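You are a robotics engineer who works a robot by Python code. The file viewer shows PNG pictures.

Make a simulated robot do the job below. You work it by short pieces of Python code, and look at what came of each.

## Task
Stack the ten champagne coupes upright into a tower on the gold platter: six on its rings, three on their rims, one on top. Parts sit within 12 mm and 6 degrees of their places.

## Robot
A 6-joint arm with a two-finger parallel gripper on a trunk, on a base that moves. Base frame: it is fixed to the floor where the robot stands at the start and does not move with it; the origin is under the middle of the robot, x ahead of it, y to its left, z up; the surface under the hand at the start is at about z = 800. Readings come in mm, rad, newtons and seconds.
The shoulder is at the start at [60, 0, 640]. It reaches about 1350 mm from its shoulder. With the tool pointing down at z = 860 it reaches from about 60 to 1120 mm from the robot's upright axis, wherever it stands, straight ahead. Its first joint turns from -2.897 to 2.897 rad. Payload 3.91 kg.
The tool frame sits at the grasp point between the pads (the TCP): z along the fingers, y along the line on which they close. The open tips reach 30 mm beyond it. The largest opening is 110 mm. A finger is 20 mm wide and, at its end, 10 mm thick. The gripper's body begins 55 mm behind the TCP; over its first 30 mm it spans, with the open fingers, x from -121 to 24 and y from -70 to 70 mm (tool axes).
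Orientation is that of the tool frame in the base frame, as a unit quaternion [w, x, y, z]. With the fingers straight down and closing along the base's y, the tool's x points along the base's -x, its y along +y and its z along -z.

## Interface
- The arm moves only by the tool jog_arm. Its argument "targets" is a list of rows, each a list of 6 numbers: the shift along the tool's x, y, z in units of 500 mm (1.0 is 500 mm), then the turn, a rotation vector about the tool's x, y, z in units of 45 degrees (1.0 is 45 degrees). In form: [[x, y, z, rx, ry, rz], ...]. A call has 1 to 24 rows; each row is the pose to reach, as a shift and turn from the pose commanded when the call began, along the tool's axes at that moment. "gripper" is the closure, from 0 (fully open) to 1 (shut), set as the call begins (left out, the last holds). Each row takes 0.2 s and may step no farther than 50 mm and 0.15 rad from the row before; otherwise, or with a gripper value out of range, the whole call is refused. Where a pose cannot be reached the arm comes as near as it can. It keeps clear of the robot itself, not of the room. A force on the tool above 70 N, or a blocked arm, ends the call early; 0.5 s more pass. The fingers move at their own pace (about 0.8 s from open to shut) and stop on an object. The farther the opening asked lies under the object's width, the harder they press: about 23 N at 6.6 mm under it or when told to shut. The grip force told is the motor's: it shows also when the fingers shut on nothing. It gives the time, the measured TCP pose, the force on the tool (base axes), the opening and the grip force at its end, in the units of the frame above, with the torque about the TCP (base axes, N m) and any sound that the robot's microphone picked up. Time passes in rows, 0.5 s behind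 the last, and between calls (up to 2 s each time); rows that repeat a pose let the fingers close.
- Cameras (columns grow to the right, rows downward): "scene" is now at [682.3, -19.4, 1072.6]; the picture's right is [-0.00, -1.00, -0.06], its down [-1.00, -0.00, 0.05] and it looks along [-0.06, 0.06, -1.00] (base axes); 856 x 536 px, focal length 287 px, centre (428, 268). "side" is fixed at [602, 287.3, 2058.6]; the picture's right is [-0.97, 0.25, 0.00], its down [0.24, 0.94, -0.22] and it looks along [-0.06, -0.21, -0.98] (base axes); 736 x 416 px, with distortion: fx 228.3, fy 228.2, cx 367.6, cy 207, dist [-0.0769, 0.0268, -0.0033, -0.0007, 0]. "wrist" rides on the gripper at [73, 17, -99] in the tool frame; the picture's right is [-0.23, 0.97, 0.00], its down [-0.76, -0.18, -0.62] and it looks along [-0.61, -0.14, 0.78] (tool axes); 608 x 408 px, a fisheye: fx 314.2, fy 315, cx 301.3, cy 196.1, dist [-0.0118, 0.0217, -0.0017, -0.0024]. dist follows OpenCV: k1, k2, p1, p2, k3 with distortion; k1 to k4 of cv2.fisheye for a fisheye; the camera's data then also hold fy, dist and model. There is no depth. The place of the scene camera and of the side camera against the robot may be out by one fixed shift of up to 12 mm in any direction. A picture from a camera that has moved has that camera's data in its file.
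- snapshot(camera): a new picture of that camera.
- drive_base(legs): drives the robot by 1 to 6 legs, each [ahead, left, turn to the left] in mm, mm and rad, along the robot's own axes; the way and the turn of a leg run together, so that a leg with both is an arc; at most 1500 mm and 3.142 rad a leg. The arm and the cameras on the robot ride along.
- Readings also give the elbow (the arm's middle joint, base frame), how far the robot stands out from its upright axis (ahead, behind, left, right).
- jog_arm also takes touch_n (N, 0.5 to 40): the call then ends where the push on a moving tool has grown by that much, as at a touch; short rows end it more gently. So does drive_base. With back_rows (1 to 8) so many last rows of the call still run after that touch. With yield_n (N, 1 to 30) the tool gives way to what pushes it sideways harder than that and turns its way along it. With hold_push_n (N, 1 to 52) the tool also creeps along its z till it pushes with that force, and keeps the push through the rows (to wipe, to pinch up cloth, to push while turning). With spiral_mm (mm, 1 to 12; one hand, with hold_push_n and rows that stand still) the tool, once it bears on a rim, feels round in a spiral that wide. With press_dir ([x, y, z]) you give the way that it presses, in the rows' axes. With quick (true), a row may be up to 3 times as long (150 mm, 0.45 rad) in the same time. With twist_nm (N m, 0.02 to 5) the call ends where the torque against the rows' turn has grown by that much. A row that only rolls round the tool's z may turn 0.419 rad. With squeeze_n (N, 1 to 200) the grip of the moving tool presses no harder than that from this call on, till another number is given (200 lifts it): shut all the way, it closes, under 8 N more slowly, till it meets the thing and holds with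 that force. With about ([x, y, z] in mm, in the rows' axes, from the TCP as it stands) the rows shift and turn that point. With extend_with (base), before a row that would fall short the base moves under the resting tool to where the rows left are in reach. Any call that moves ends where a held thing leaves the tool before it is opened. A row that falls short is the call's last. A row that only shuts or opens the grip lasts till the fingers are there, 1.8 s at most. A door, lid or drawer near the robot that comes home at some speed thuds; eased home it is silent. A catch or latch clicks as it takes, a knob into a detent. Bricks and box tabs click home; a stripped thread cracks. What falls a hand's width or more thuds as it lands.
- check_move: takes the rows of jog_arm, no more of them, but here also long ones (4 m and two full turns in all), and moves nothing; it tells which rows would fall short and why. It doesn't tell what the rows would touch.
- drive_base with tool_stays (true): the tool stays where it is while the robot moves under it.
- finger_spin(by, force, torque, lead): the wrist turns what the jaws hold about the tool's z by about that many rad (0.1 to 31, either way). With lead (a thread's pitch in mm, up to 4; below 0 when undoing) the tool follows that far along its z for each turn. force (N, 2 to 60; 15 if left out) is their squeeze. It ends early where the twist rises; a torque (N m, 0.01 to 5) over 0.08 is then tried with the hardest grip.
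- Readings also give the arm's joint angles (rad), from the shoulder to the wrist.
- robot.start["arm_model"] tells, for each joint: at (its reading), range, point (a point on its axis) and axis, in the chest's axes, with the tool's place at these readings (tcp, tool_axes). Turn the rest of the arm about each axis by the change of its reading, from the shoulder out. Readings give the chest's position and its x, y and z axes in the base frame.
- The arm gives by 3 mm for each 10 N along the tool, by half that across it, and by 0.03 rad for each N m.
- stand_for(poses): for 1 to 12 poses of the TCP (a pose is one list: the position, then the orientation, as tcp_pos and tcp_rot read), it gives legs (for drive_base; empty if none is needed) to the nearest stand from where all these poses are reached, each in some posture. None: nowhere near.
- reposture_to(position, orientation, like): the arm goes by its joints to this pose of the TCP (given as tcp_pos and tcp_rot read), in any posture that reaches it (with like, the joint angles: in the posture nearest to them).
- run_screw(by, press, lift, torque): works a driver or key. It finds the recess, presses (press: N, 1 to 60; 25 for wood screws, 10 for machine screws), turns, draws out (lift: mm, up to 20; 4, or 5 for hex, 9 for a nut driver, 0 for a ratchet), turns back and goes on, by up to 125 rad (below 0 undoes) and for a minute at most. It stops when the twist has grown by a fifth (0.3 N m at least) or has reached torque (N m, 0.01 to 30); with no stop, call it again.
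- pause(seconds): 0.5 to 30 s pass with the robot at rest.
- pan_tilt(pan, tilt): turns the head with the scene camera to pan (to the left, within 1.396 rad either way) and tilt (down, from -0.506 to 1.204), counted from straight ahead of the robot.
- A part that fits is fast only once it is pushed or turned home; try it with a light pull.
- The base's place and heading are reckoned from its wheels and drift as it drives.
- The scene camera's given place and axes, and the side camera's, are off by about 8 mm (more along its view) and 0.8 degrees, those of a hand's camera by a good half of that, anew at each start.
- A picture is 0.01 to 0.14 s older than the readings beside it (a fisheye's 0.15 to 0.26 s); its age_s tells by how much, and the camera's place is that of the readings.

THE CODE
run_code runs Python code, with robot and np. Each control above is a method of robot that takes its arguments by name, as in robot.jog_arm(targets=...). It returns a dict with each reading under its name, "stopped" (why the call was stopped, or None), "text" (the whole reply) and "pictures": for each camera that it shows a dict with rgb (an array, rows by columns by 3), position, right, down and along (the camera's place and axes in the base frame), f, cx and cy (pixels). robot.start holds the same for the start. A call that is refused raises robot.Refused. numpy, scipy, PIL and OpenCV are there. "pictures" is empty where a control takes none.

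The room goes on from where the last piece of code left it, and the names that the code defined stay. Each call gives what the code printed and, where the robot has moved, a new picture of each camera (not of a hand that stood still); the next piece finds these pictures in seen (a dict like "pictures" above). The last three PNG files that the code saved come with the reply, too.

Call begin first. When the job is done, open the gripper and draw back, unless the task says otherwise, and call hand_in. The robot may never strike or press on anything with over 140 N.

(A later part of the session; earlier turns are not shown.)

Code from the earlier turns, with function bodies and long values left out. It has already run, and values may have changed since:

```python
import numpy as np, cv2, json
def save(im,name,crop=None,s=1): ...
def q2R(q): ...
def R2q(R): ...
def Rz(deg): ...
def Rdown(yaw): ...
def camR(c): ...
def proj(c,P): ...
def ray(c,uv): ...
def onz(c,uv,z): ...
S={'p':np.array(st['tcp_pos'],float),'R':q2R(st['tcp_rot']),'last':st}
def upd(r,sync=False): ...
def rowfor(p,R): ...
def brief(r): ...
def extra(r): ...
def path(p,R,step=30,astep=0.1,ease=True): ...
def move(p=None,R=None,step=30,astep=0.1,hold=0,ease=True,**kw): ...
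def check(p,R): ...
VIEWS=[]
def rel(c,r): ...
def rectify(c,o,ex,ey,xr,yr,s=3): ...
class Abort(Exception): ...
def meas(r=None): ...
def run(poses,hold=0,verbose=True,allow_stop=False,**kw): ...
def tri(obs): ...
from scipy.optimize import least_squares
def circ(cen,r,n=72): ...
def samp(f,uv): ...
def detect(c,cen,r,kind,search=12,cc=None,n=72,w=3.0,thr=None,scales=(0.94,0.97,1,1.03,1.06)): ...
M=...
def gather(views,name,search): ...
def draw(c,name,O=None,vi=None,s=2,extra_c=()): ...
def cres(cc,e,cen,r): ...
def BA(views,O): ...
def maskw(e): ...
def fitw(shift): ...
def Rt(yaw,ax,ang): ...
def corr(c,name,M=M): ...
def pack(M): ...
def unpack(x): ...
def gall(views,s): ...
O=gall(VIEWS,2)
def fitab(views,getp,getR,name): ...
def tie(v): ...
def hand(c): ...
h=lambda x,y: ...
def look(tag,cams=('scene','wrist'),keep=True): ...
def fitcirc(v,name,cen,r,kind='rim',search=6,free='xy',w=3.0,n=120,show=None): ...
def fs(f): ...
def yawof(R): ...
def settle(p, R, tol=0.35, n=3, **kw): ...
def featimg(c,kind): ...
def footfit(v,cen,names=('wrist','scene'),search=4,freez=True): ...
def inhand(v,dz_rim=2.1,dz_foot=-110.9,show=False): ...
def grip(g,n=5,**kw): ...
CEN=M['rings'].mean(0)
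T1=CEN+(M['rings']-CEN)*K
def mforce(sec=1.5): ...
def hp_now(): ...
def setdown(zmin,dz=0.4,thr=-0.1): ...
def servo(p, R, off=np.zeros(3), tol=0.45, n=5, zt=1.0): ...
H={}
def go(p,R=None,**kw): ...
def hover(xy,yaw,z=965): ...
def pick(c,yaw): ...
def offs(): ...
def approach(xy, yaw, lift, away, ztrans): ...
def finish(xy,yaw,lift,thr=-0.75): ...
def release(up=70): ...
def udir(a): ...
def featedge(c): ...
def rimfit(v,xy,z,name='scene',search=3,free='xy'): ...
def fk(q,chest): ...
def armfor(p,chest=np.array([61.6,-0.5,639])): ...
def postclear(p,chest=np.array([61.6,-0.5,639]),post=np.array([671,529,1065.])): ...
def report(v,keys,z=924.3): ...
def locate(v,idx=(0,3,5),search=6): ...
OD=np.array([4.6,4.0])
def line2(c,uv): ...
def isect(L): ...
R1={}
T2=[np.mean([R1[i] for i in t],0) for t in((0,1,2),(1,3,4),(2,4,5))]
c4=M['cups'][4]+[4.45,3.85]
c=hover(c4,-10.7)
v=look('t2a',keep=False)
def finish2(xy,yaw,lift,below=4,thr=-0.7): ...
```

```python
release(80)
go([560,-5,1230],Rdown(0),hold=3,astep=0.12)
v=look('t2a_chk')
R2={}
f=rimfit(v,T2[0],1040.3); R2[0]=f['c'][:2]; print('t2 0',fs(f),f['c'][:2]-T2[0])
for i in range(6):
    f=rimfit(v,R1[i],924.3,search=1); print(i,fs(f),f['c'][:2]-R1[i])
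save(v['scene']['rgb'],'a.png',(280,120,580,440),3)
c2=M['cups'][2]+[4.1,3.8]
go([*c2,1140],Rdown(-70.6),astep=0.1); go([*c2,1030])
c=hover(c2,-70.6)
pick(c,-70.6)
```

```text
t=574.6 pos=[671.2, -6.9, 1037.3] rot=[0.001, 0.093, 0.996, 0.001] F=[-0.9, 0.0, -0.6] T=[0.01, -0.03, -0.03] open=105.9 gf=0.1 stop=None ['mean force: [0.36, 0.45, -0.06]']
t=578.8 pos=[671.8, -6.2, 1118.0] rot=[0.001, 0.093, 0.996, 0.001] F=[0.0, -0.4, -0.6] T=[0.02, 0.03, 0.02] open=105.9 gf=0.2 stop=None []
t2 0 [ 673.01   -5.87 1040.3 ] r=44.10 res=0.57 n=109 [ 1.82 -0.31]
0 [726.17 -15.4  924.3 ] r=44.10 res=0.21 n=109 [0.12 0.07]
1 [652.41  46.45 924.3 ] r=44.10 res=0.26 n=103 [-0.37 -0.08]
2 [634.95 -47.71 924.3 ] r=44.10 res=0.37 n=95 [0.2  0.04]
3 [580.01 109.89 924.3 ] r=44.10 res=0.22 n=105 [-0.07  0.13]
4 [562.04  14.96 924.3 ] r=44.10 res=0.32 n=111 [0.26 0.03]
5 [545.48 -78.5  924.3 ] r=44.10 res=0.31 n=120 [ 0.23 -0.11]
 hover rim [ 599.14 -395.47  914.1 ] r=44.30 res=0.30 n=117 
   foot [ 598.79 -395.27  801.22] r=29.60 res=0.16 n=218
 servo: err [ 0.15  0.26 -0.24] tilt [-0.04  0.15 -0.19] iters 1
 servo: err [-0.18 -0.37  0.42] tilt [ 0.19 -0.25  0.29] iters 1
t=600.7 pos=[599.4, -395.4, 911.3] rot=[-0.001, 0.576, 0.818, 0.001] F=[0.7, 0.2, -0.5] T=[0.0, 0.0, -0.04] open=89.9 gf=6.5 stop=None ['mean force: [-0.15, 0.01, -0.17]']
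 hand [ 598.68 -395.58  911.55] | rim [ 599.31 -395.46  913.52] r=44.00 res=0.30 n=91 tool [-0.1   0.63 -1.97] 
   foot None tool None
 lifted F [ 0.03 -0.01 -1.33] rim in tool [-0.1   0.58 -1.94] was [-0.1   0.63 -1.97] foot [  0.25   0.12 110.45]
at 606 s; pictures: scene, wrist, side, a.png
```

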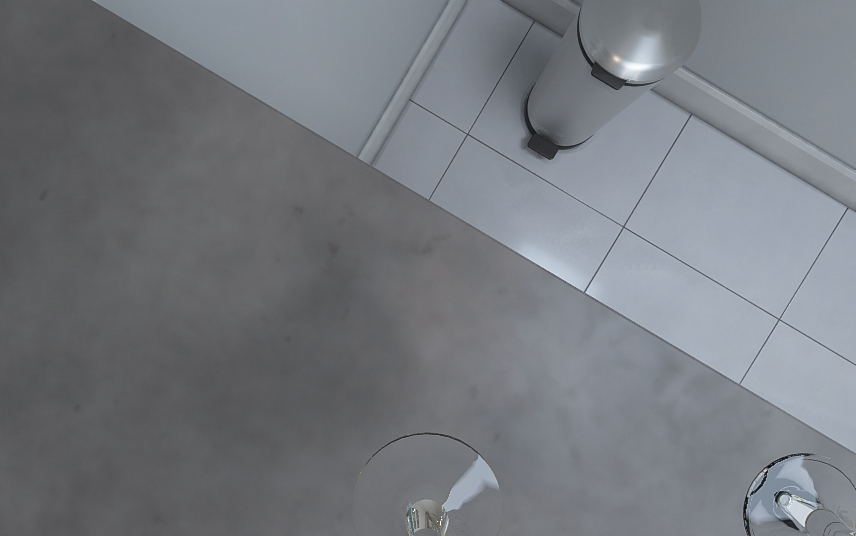

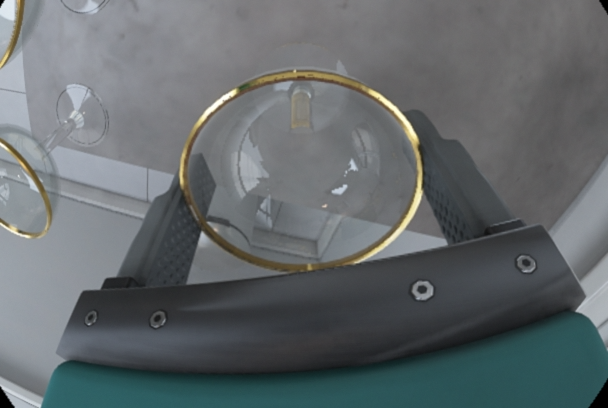

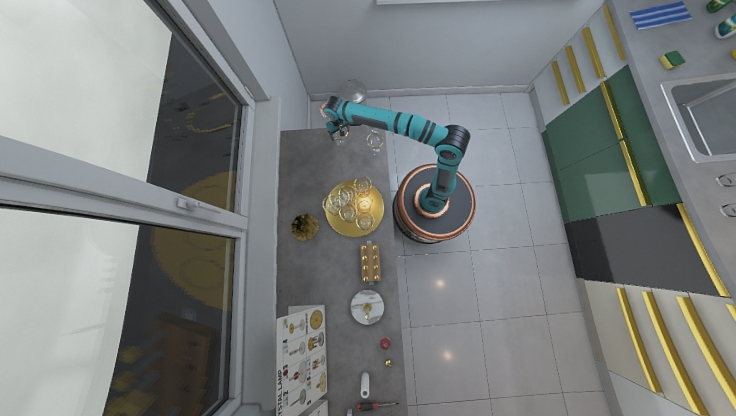

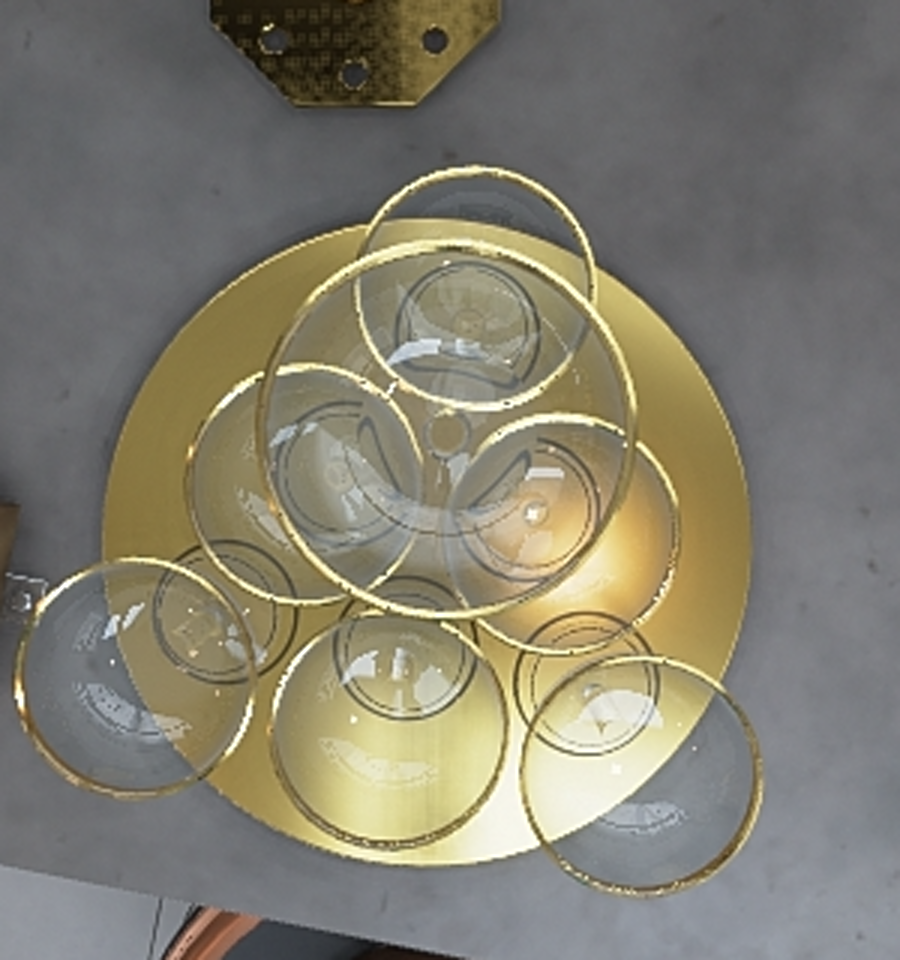

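```python
go([*S['p'][:2],1195],step=25)
approach(T2[1],-70.6,126,6*udir(139.3),1195)
```

```text
servo: err [ 0.47  0.28 -0.05] tilt [-0.06  0.01 -0.23] iters 1
 servo: err [ 0.48 -0.12  0.09] tilt [-0.06  0.01 -0.24] iters 1
 F [-0.09  0.17 -1.11]
at 625 s; pictures: scene, wrist, side
```

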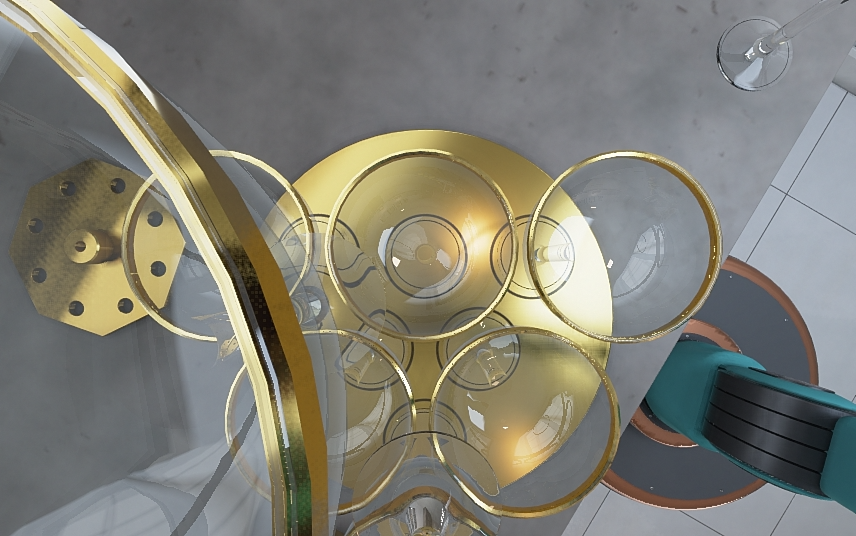

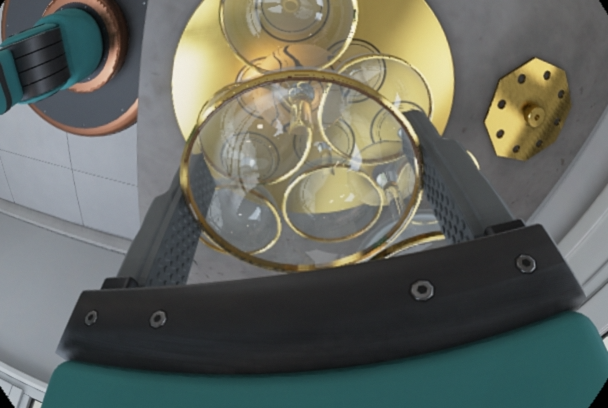

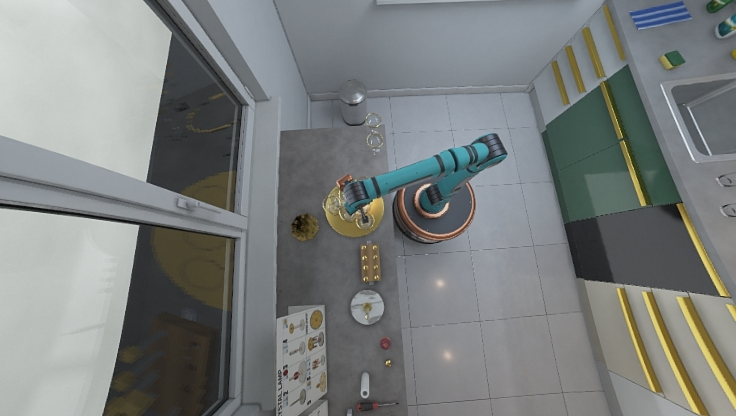

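```python
finish2(T2[1],-70.6,126,below=3)
release(80)
go([520,10,1240],Rdown(0),hold=3,astep=0.12)
v=look('t2b_chk')
for k in(0,1):
    f=rimfit(v,T2[k],1040.3); R2[k]=f['c'][:2]; print('t2',k,fs(f),f['c'][:2]-T2[k])
for i in range(6):
    f=rimfit(v,R1[i],924.3,search=1); print(i,fs(f),f['c'][:2]-R1[i])
save(v['scene']['rgb'],'a.png',(260,100,580,420),3)
c1=M['cups'][1]+[4.3,3.8]
go([*c1,1140],Rdown(-100.7),astep=0.1); go([*c1,1030])
c=hover(c1,-100.7)
pick(c,-100.7)
```

```text
servo: err [ 0.14  0.17 -0.6 ] tilt [ 0.09 -0.41  0.26] iters 2
  cmd z 1039.05 hand [ 597.7    57.55 1039.46] F [ 0.07  0.32 -1.27]
  cmd z 1038.75 hand [ 597.8    57.35 1038.96] F [-0.16  0.13 -1.22]
  cmd z 1038.45 hand [ 597.8    57.35 1038.96] F [ 0.07 -0.03 -1.3 ]
  cmd z 1038.15 hand [ 597.8    57.35 1038.96] F [ 0.06 -0.05 -1.09]
  cmd z 1037.85 hand [ 597.79   57.15 1038.46] F [ 0.26  0.12 -1.51]
  cmd z 1037.55 hand [ 597.9    56.85 1037.96] F [ 0.12  0.33 -1.03]
  cmd z 1037.25 hand [ 597.89   56.95 1037.96] F [-0.12 -0.11 -1.18]
  cmd z 1036.95 hand [ 597.98   56.65 1037.79] F [ 0.14  0.01 -0.44]
 axis at [598.41  56.85] target [598.22  57.07] lift 126.23836136257114 F [-0.2  -0.12 -0.28]
t=648.0 pos=[598.4, 57.8, 1036.6] rot=[0.001, 0.576, 0.817, 0.003] F=[0.3, 0.1, 0.1] T=[-0.01, -0.02, 0.03] open=105.5 gf=0.0 stop=None ['mean force: [0.11, -0.14, -0.03]']
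t=652.2 pos=[598.7, 57.0, 1118.1] rot=[0.001, 0.576, 0.817, 0.003] F=[0.1, 0.0, -0.1] T=[-0.02, -0.02, 0.0] open=105.5 gf=0.1 stop=None []
t2 0 [ 673.25   -6.04 1040.3 ] r=44.10 res=0.37 n=107 [ 2.05 -0.48]
t2 1 [ 599.14   55.89 1040.3 ] r=44.10 res=0.37 n=107 [ 0.93 -1.18]
0 [726.4  -15.48 924.3 ] r=44.10 res=0.26 n=115 [ 0.36 -0.01]
1 [652.71  46.59 924.3 ] r=44.10 res=0.24 n=102 [-0.07  0.07]
2 [635.18 -47.9  924.3 ] r=44.10 res=0.40 n=102 [ 0.43 -0.15]
3 [579.89 109.63 924.3 ] r=44.10 res=0.40 n=87 [-0.19 -0.14]
4 [561.64  15.   924.3 ] r=44.10 res=0.39 n=98 [-0.15  0.07]
5 [545.21 -78.56 924.3 ] r=44.10 res=0.24 n=115 [-0.04 -0.17]
 hover rim [ 418.38 -314.22  914.1 ] r=44.30 res=0.91 n=105 
   foot [ 418.12 -313.8   801.01] r=29.60 res=0.16 n=213
 servo: err [-0.17 -0.25  0.13] tilt [ 0.29 -0.1   0.05] iters 1
 servo: err [0.09 0.41 0.1 ] tilt [-0.17  0.05  0.04] iters 1
t=676.1 pos=[417.0, -313.0, 912.5] rot=[0.0, 0.77, 0.638, 0.0] F=[-0.2, -0.8, 0.3] T=[-0.01, -0.03, 0.0] open=87.5 gf=7.0 stop=None ['mean force: [-0.01, -0.49, 0.32]']
Traceback (most recent call last):
  File "code48", line 13, in <module>
    pick(c,-100.7)
    ~~~~^^^^^^^^^^
  File "code26", line 4, in pick
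    move([*c,955],Rdown(yaw),step=6,hold=2,verbose=False); _pick(c,yaw)
                                                           ~~~~~^^^^^^^
  File "code24", line 27, in pick
    if not 87.5<r['opening']<91.5: raise Abort()
                                   ^^^^^^^^^^^^^
Abort
at 676 s; pictures: scene, wrist, side, a.png
```

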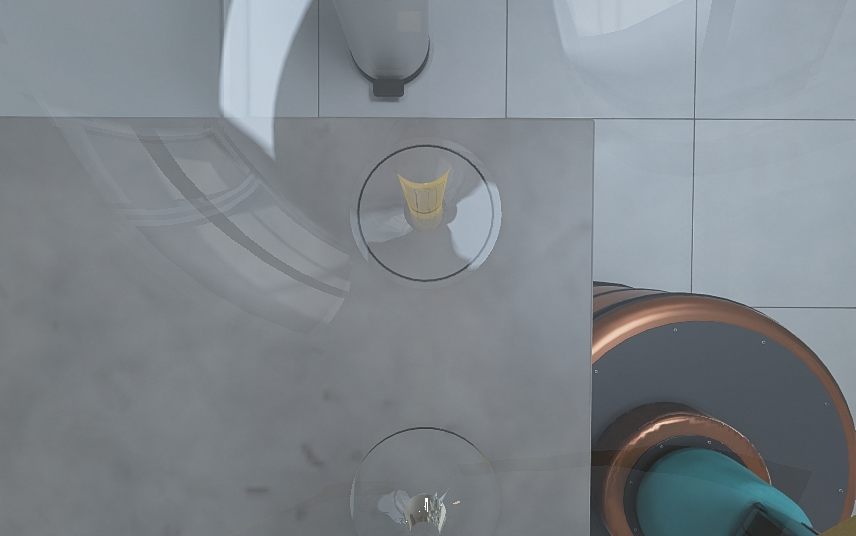

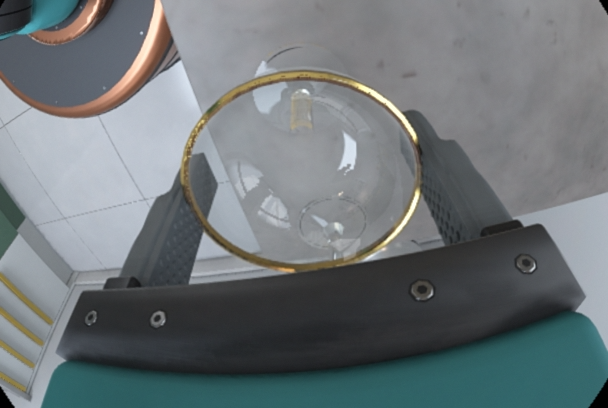

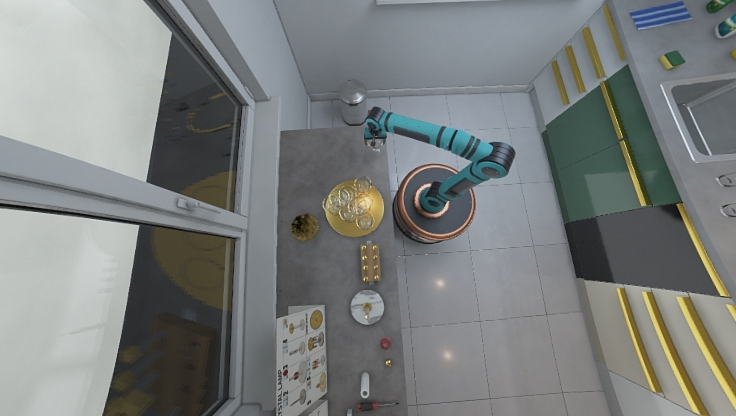

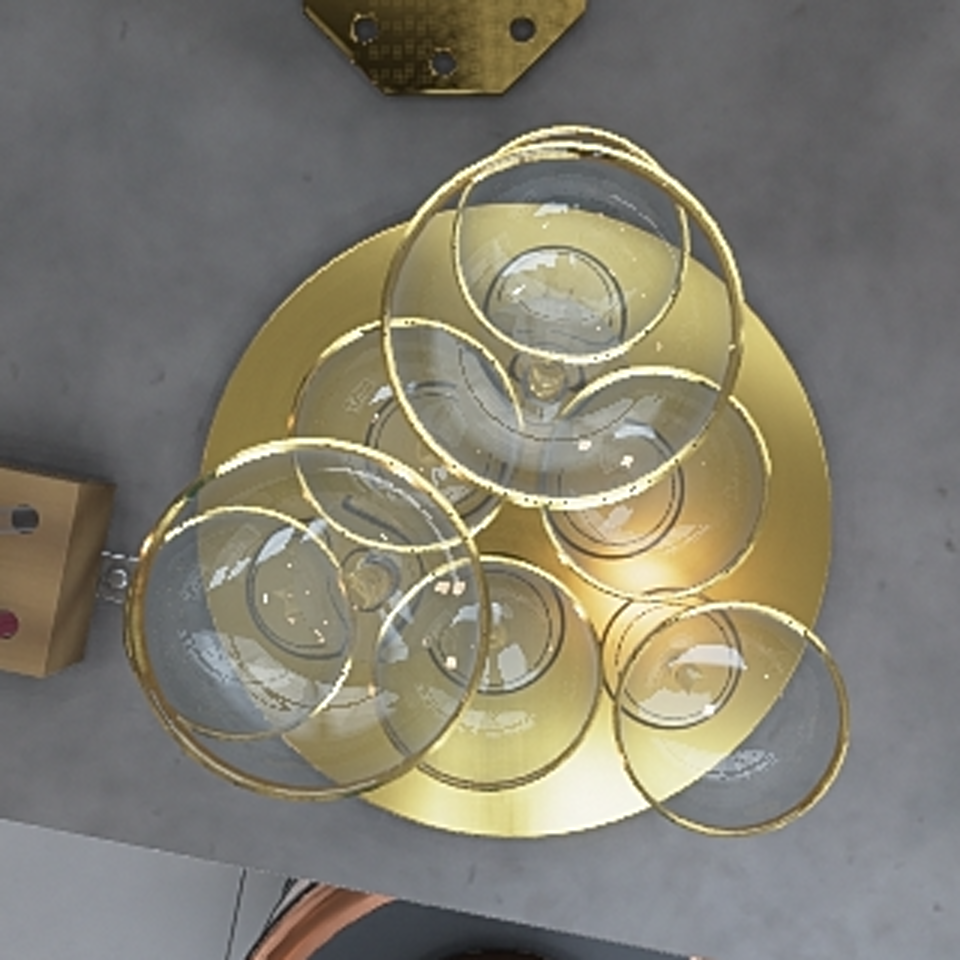

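```python
for i in range(10):
    obs=[(corr(VIEWS[o[0]]['scene'],'scene'),o[4]) for o in O if o[1]=='scene' and o[2]=='rim' and o[3]==i]
    f=lambda x: np.concatenate([cres(cc,e,x[:3],x[3]) for cc,e in obs])
    s=least_squares(f,np.r_[M['cups'][i],914,44],loss='soft_l1',f_scale=0.4); print(i,len(obs),s.x,np.median(np.abs(s.fun)).round(2))
print(mforce(2),S['last']['opening'],S['last']['gripper_force'])
v=look('g1',keep=False); f1,f2=inhand(v,dz_rim=1.1,dz_foot=-111,show=True)
print(fs(fitcirc(v,'wrist',v['hp']+[0,0,2],44.0,'band',free='xyr',w=6,search=6)))
```

```text
0 7 [ 390.78 -442.97  913.86   43.92] 0.15
1 8 [ 413.73 -317.98  913.85   43.98] 0.21
2 8 [ 594.68 -399.16  914.33   43.93] 0.24
3 7 [ 760.03 -460.87  913.94   43.9 ] 0.16
4 11 [ 695.52 -268.79  914.26   43.95] 0.23
5 11 [ 559.83 -238.42  914.31   43.98] 0.26
6 8 [ 857.53 -249.92  913.84   43.94] 0.17
7 6 [736.59 323.6  913.86  44.09] 0.12
8 4 [813.54 484.99 913.55  44.  ] 0.12
9 3 [810.61 662.91 913.84  44.01] 0.1
[-0.17 -0.79  0.76] 87.5 7.0
 hand [ 418.21 -313.33  912.2 ] | rim [ 418.59 -313.59  913.47] r=44.00 res=0.36 n=91 tool [-0.19  0.42 -1.27] 
   foot None tool None
[ 418.81 -313.07  914.2 ] r=43.65 res=0.38 n=91
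at 678 s; pictures: scene, wrist, side, a.png
```

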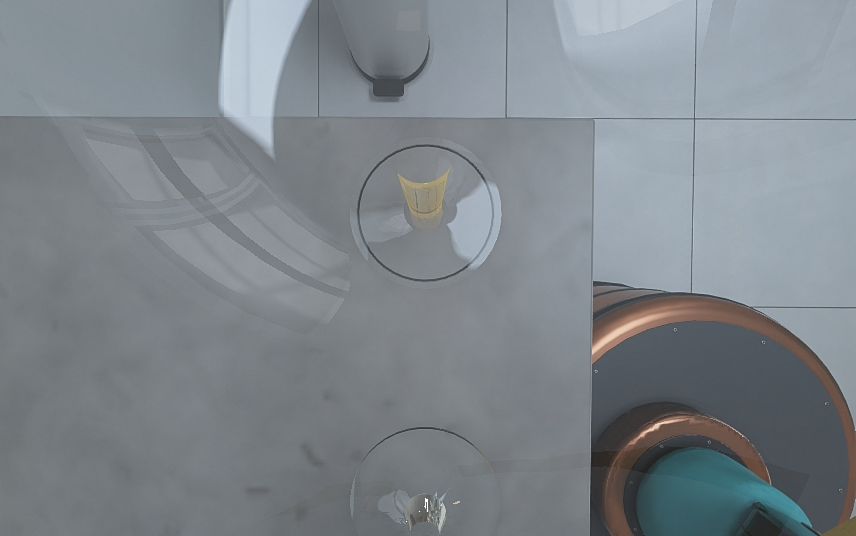

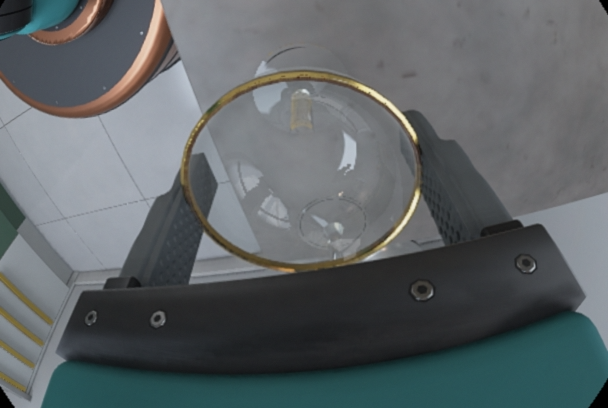

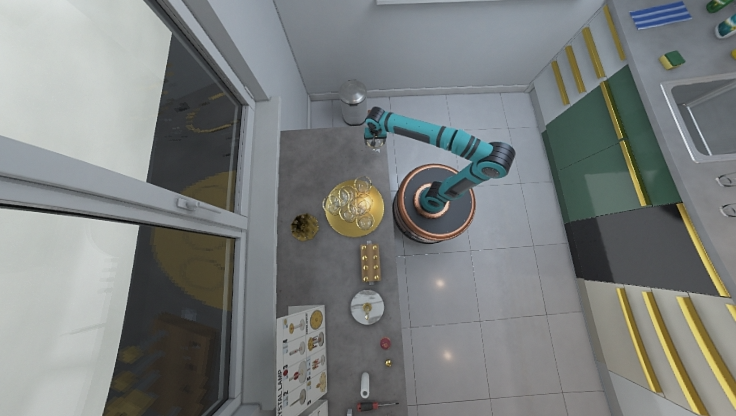

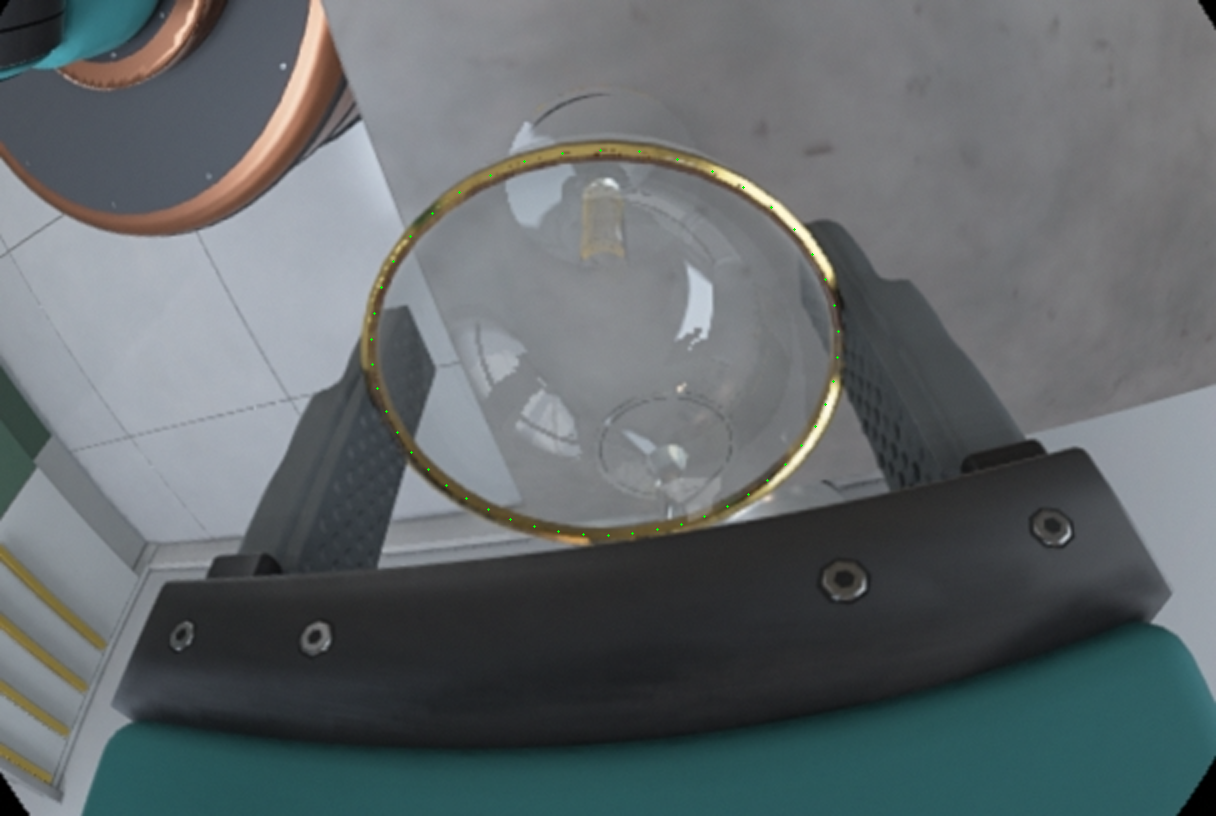

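```python
grip(1-95/110,n=3,verbose=False); grip(0,n=3)
move(S['p']+[0,0,53],step=8,hold=1,verbose=False)
c=hover(c,-112)
pick(c,-112)
```

```text
t=680.1 pos=[417.1, -313.1, 912.1] rot=[-0.002, 0.77, 0.638, 0.0] F=[-0.1, -0.8, 0.5] T=[-0.02, -0.01, 0.04] open=109.8 gf=0.0 stop=None ['mean force: [0.16, 0.05, 0.07]']
 hover rim [ 418.88 -313.94  914.1 ] r=44.30 res=0.99 n=119 
   foot [ 418.36 -313.64  801.35] r=29.60 res=0.12 n=196
 servo: err [-0.17  0.67 -0.3 ] tilt [-0.06  0.18 -0.12] iters 1
 servo: err [ 0.05  0.43 -0.43] tilt [-0.17 -0.18 -0.12] iters 1
t=694.3 pos=[419.3, -313.4, 911.3] rot=[-0.001, 0.83, 0.557, -0.001] F=[0.2, -0.8, 1.2] T=[-0.01, -0.01, 0.02] open=89.8 gf=6.5 stop=None ['mean force: [-0.43, -0.43, 0.75]']
 hand [ 418.96 -313.25  911.35] | rim [ 419.25 -313.73  913.62] r=44.00 res=0.55 n=88 tool [-0.33  0.45 -2.26] 
   foot None tool None
 lifted F [ 0.23 -0.27 -1.4 ] rim in tool [-0.32  0.47 -2.32] was [-0.33  0.45 -2.26] foot [ -0.59  -0.25 110.25]
at 699 s; pictures: scene, wrist, side
```

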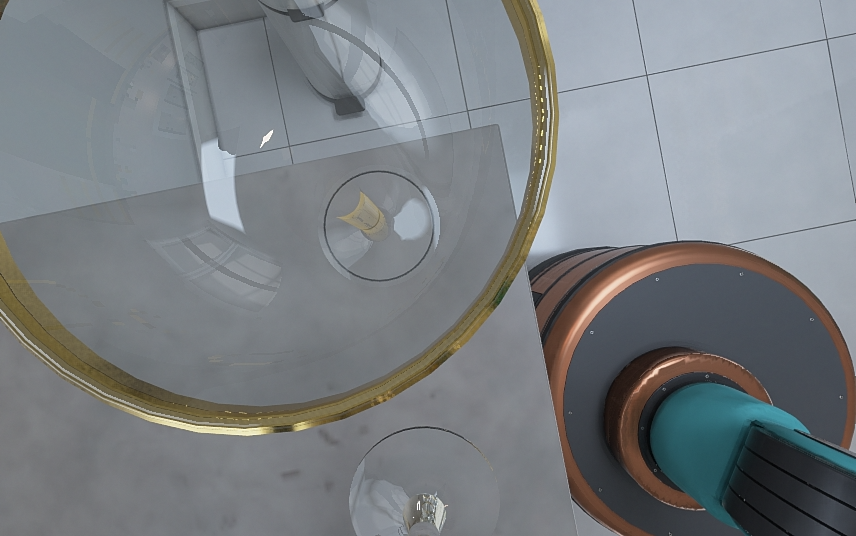

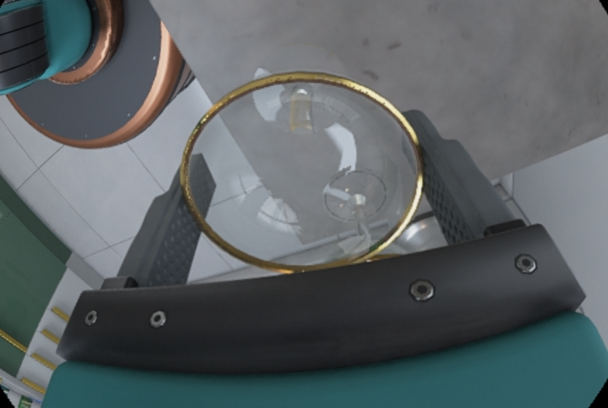

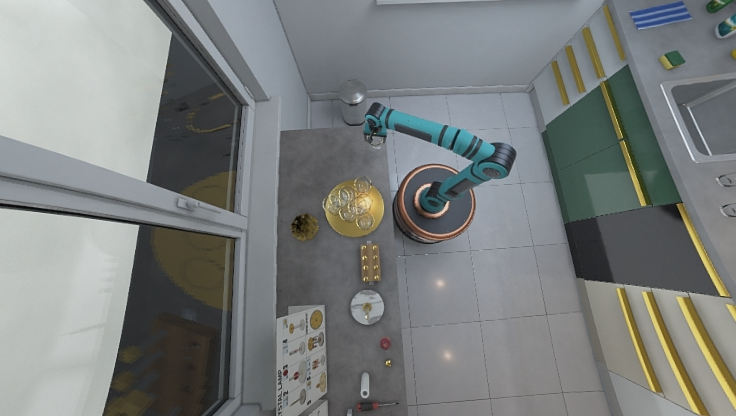

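```python
t22=T2[2]+[0.3,-0.9]
go([*S['p'][:2],1195],step=25)
go([530,-130,1195],Rdown(-130.7),astep=0.08,step=25)
approach(t22,-130.7,126,6*udir(-130.7),1195)
```

```text
servo: err [ 0.62 -0.25  0.29] tilt [0.2  0.04 0.13] iters 1
 servo: err [-0.04  0.25  0.49] tilt [-0.36  0.06 -0.26] iters 1
 F [-0.29 -0.04 -0.91]
at 717 s; pictures: scene, wrist, side
```

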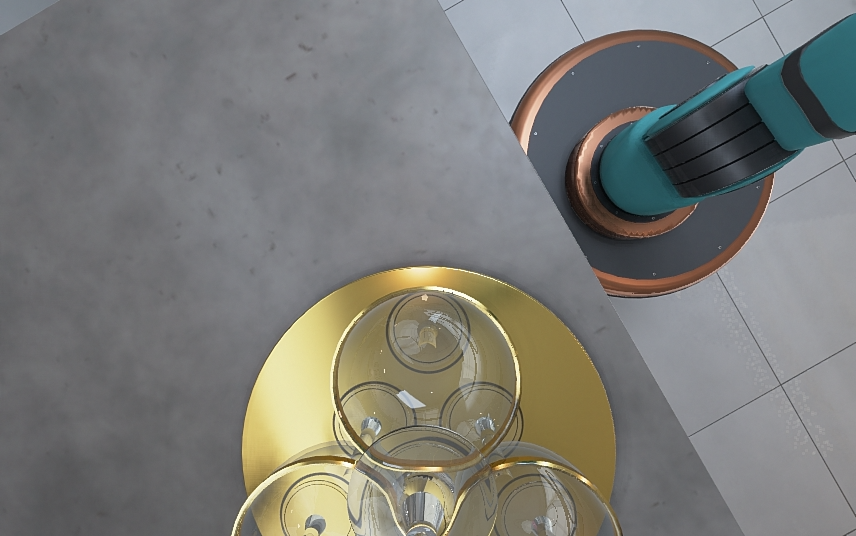

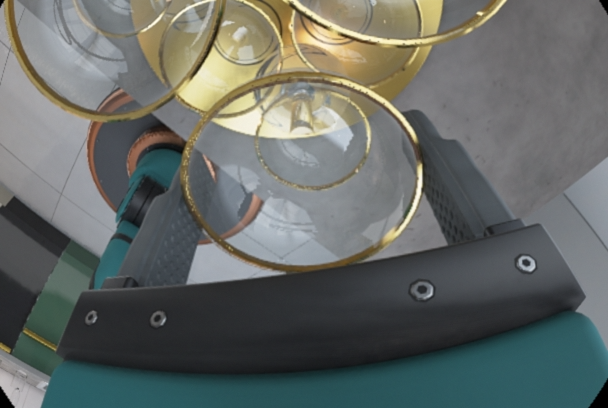

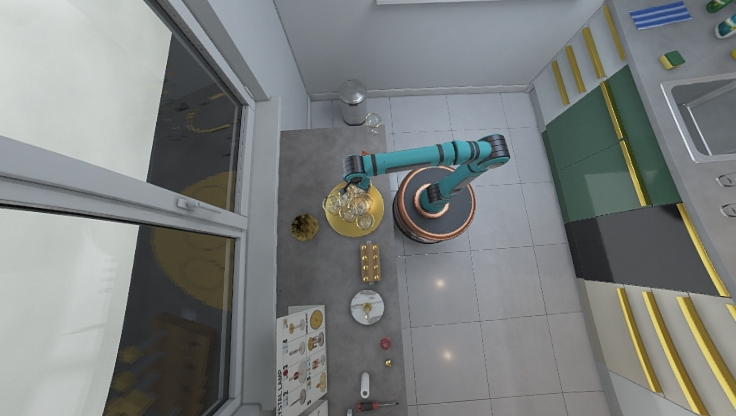

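```python
F=mforce(4); print(F)
assert F[2]<-1.0
finish2(t22,-130.7,126,below=3)
release(80)
go([*S['p'][:2],1200],step=25)
go([505,5,1250],Rdown(0),hold=3,astep=0.12)
v=look('t2c_chk')
for k in(0,1,2):
    f=rimfit(v,T2[k],1040.3); R2[k]=f['c'][:2]; print('t2',k,fs(f),f['c'][:2]-T2[k])
for i in range(6):
    f=rimfit(v,R1[i],924.3,search=1); print(i,fs(f),f['c'][:2]-R1[i])
save(v['scene']['rgb'],'a.png',(260,100,600,420),3)
T3=np.mean(list(R2.values()),0); print(T3,CEN+OD)
```

```text
[-0.01  0.06 -1.26]
 servo: err [ 0.3  -0.1  -0.35] tilt [-0.31  0.08 -0.24] iters 5
  cmd z 1038.85 hand [ 581.3   -37.54 1038.9 ] F [ 0.05 -0.2  -0.94]
  cmd z 1038.55 hand [ 581.3   -37.55 1038.9 ] F [ 0.09 -0.12 -1.14]
  cmd z 1038.25 hand [ 580.9   -37.74 1038.4 ] F [ 0.05 -0.13 -1.11]
  cmd z 1037.95 hand [ 580.9   -37.74 1038.4 ] F [ 0.22  0.06 -1.26]
  cmd z 1037.65 hand [ 580.9   -37.74 1038.4 ] F [-0.01 -0.11 -1.29]
  cmd z 1037.35 hand [ 581.5   -38.24 1037.43] F [-0.09 -0.05 -0.94]
  cmd z 1037.05 hand [ 581.5   -38.24 1037.41] F [ 0.08  0.26 -0.92]
  cmd z 1036.75 hand [ 580.79  -37.74 1037.23] F [ 0.17 -0.09  0.  ]
 axis at [580.27 -38.23] target [580.89 -37.97] lift 125.8741461106705 F [-0.11 -0.03 -0.16]
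t=746.7 pos=[580.6, -38.6, 1036.4] rot=[0.0, 0.91, 0.415, 0.001] F=[0.3, -0.2, 0.0] T=[-0.03, -0.01, 0.01] open=105.8 gf=0.1 stop=None ['mean force: [-0.11, 0.01, -0.12]']
t=750.9 pos=[580.6, -38.2, 1116.6] rot=[0.0, 0.91, 0.415, 0.001] F=[0.6, 0.5, -0.5] T=[0.0, 0.01, 0.01] open=105.8 gf=0.1 stop=None []
t2 0 [ 673.25   -5.97 1040.3 ] r=44.10 res=0.27 n=117 [ 2.06 -0.4 ]
t2 1 [ 599.19   56.   1040.3 ] r=44.10 res=0.29 n=104 [ 0.97 -1.07]
t2 2 [ 580.91  -38.79 1040.3 ] r=44.10 res=0.41 n=99 [ 0.31 -1.72]
0 [726.86 -15.3  924.3 ] r=44.10 res=0.27 n=114 [0.81 0.17]
1 [652.81  46.59 924.3 ] r=44.10 res=0.21 n=102 [0.03 0.07]
2 [635.17 -48.08 924.3 ] r=44.10 res=0.34 n=84 [ 0.42 -0.34]
3 [580.   109.92 924.3 ] r=44.10 res=0.38 n=86 [-0.08  0.16]
4 [561.52  15.14 924.3 ] r=44.10 res=0.31 n=86 [-0.27  0.21]
5 [545.31 -78.63 924.3 ] r=44.10 res=0.43 n=100 [ 0.06 -0.24]
[617.78   3.75] [616.4    4.86]
at 758 s; pictures: scene, wrist, side, a.png
```

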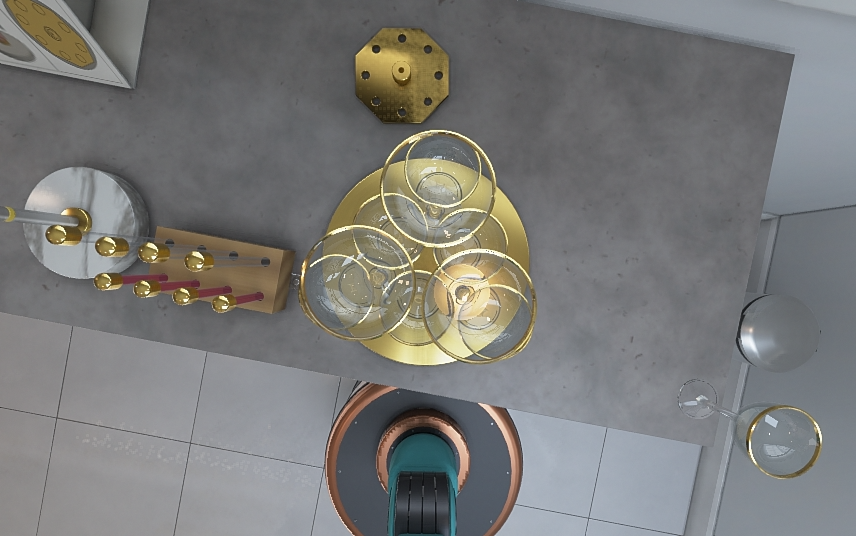

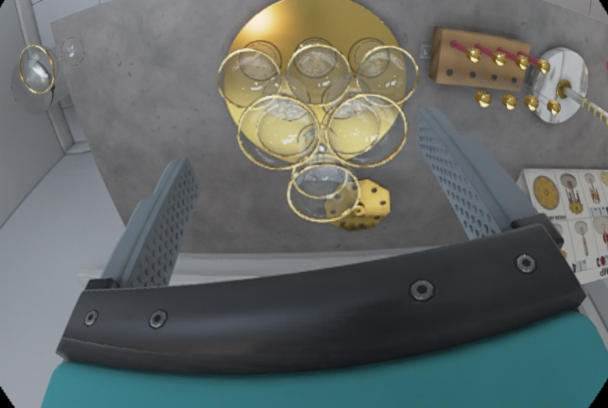

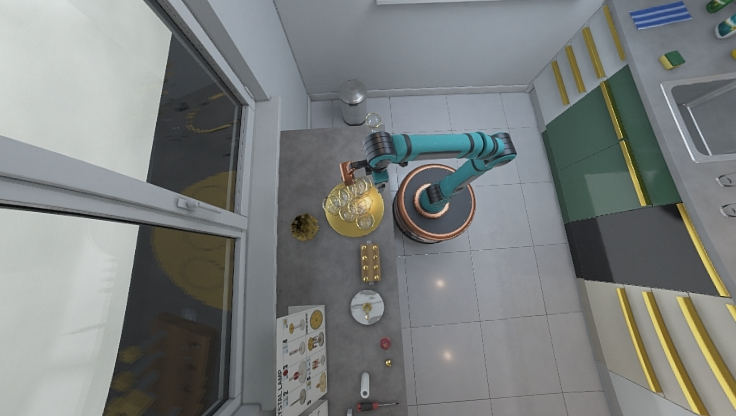

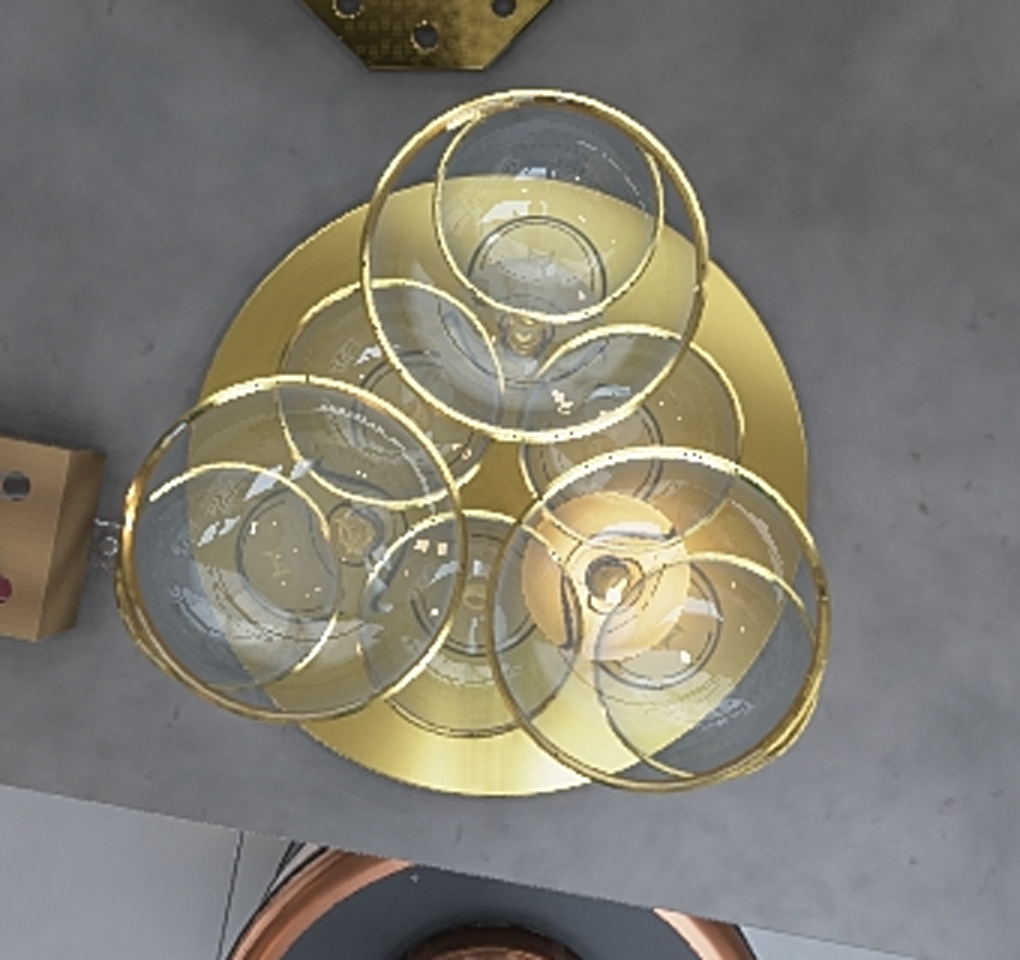

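```python
T3=np.array([617.3,4.1])
c0=M['cups'][0]+[4.2,3.8]
go([*c0,1180],Rdown(-50),astep=0.1); go([*c0,1030])
c=hover(c0,-50)
pick(c,-50)
go([*S['p'][:2],1215],step=25)
approach(T3,-50,242,[0,0],1215)
```

```text
hover rim [ 395.09 -438.28  914.1 ] r=44.30 res=0.30 n=100 
   foot [ 394.83 -438.44  800.25] r=29.60 res=0.27 n=220
 servo: err [-0.3  -0.1  -0.07] tilt [ 0.02 -0.2   0.18] iters 1
 servo: err [-0.11  0.13  0.41] tilt [-0.23  0.25 -0.32] iters 3
t=778.9 pos=[394.1, -439.0, 911.2] rot=[0.0, 0.425, 0.905, -0.002] F=[0.5, -0.1, 1.4] T=[0.01, 0.0, -0.02] open=88.8 gf=6.2 stop=None ['mean force: [0.05, -0.55, 0.83]']
 hand [ 394.81 -438.86  912.1 ] | rim [ 395.6  -438.77  913.28] r=44.00 res=0.34 n=94 tool [-0.43  0.65 -1.19] 
   foot None tool None
 lifted F [-0.05 -0.11 -1.41] rim in tool [-0.47  0.7  -1.14] was [-0.43  0.65 -1.19] foot [  0.56   1.1  110.99]
 servo: err [ 0.4   0.27 -0.11] tilt [ 0.29  0.18 -0.32] iters 1
 servo: err [ 0.09  0.37 -0.3 ] tilt [-0.1  -0.08  0.18] iters 1
 F [ 0.08  0.15 -1.45]
at 802 s; pictures: scene, wrist, side
```

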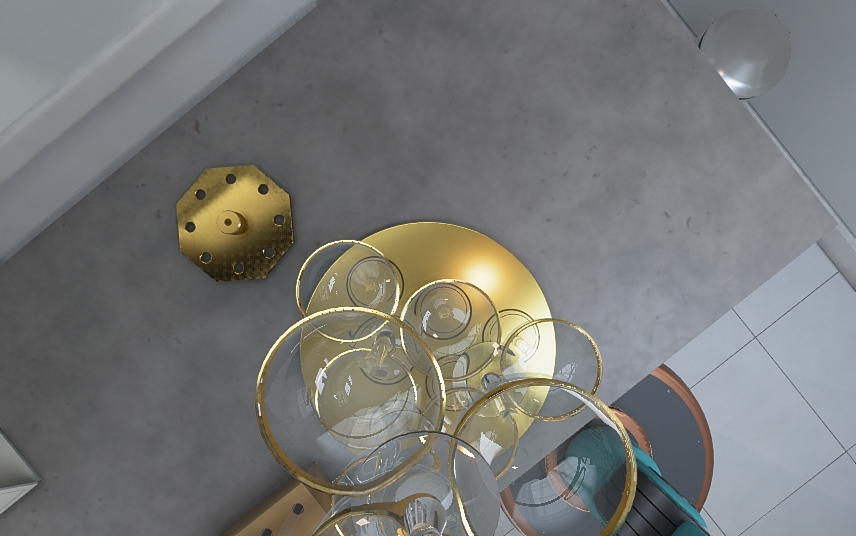

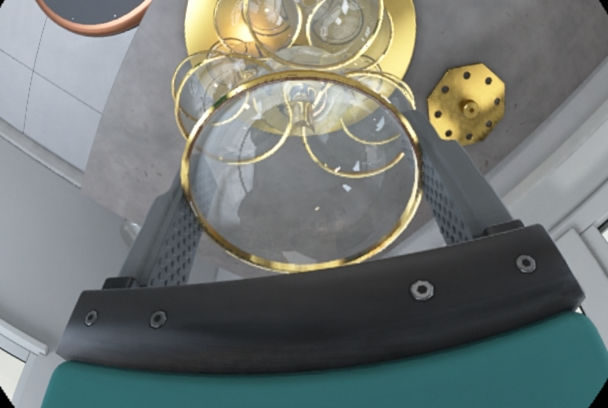

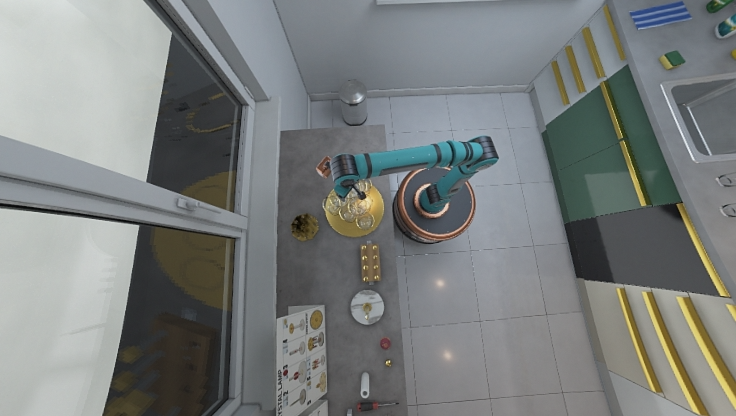

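```python
finish2(T3,-50,242,below=3)
release(100)
go([505,5,1285],Rdown(0),hold=3,astep=0.1,step=20)
v=look('top_chk')
f=rimfit(v,T3,1156.3,search=6); print('top',fs(f),f['c'][:2]-T3)
for k in(0,1,2):
    f=rimfit(v,R2[k],1040.3,search=2); print('t2',k,fs(f),f['c'][:2]-R2[k])
save(v['scene']['rgb'],'a.png',(260,100,600,420),3)
```

```text
servo: err [-0.01  0.26  0.2 ] tilt [-0.09 -0.09  0.19] iters 3
  cmd z 1155.60 hand [ 616.99    3.32 1155.8 ] F [-0.02  0.03 -1.17]
  cmd z 1155.30 hand [ 616.79    3.42 1155.3 ] F [-0.2  -0.26 -1.28]
  cmd z 1155.00 hand [ 616.79    3.42 1155.3 ] F [ 0.04 -0.08 -1.09]
  cmd z 1154.70 hand [ 616.49    3.52 1154.8 ] F [ 0.07 -0.04 -1.2 ]
  cmd z 1154.40 hand [ 616.49    3.52 1154.8 ] F [ 0.21 -0.02 -1.36]
  cmd z 1154.10 hand [ 616.49    3.52 1154.8 ] F [-0.01  0.15 -1.24]
  cmd z 1153.80 hand [ 616.28    3.52 1154.62] F [ 0.   -0.24 -0.2 ]
 axis at [616.77   3.86] target [617.3   4.1] lift 242.52145436085073 F [-0.05 -0.1  -0.22]
t=823.9 pos=[616.2, 3.9, 1153.8] rot=[0.0, 0.421, 0.907, -0.001] F=[0.0, -0.2, -0.2] T=[0.03, 0.0, -0.01] open=105.9 gf=0.1 stop=None ['mean force: [0.0, -0.09, 0.04]']
t=828.1 pos=[616.7, 5.0, 1254.6] rot=[0.0, 0.421, 0.907, -0.001] F=[-0.5, -0.3, -0.2] T=[-0.01, 0.0, 0.03] open=105.9 gf=0.0 stop=None []
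top [ 619.1     1.49 1156.3 ] r=44.10 res=1.14 n=79 [ 1.8  -2.61]
t2 0 [ 673.39   -6.06 1040.3 ] r=44.10 res=0.25 n=101 [ 0.14 -0.09]
t2 1 [ 599.07   56.02 1040.3 ] r=44.10 res=0.23 n=93 [-0.11  0.02]
t2 2 [ 580.88  -38.82 1040.3 ] r=44.10 res=0.38 n=91 [-0.03 -0.03]
at 831 s; pictures: scene, wrist, side, a.png
```

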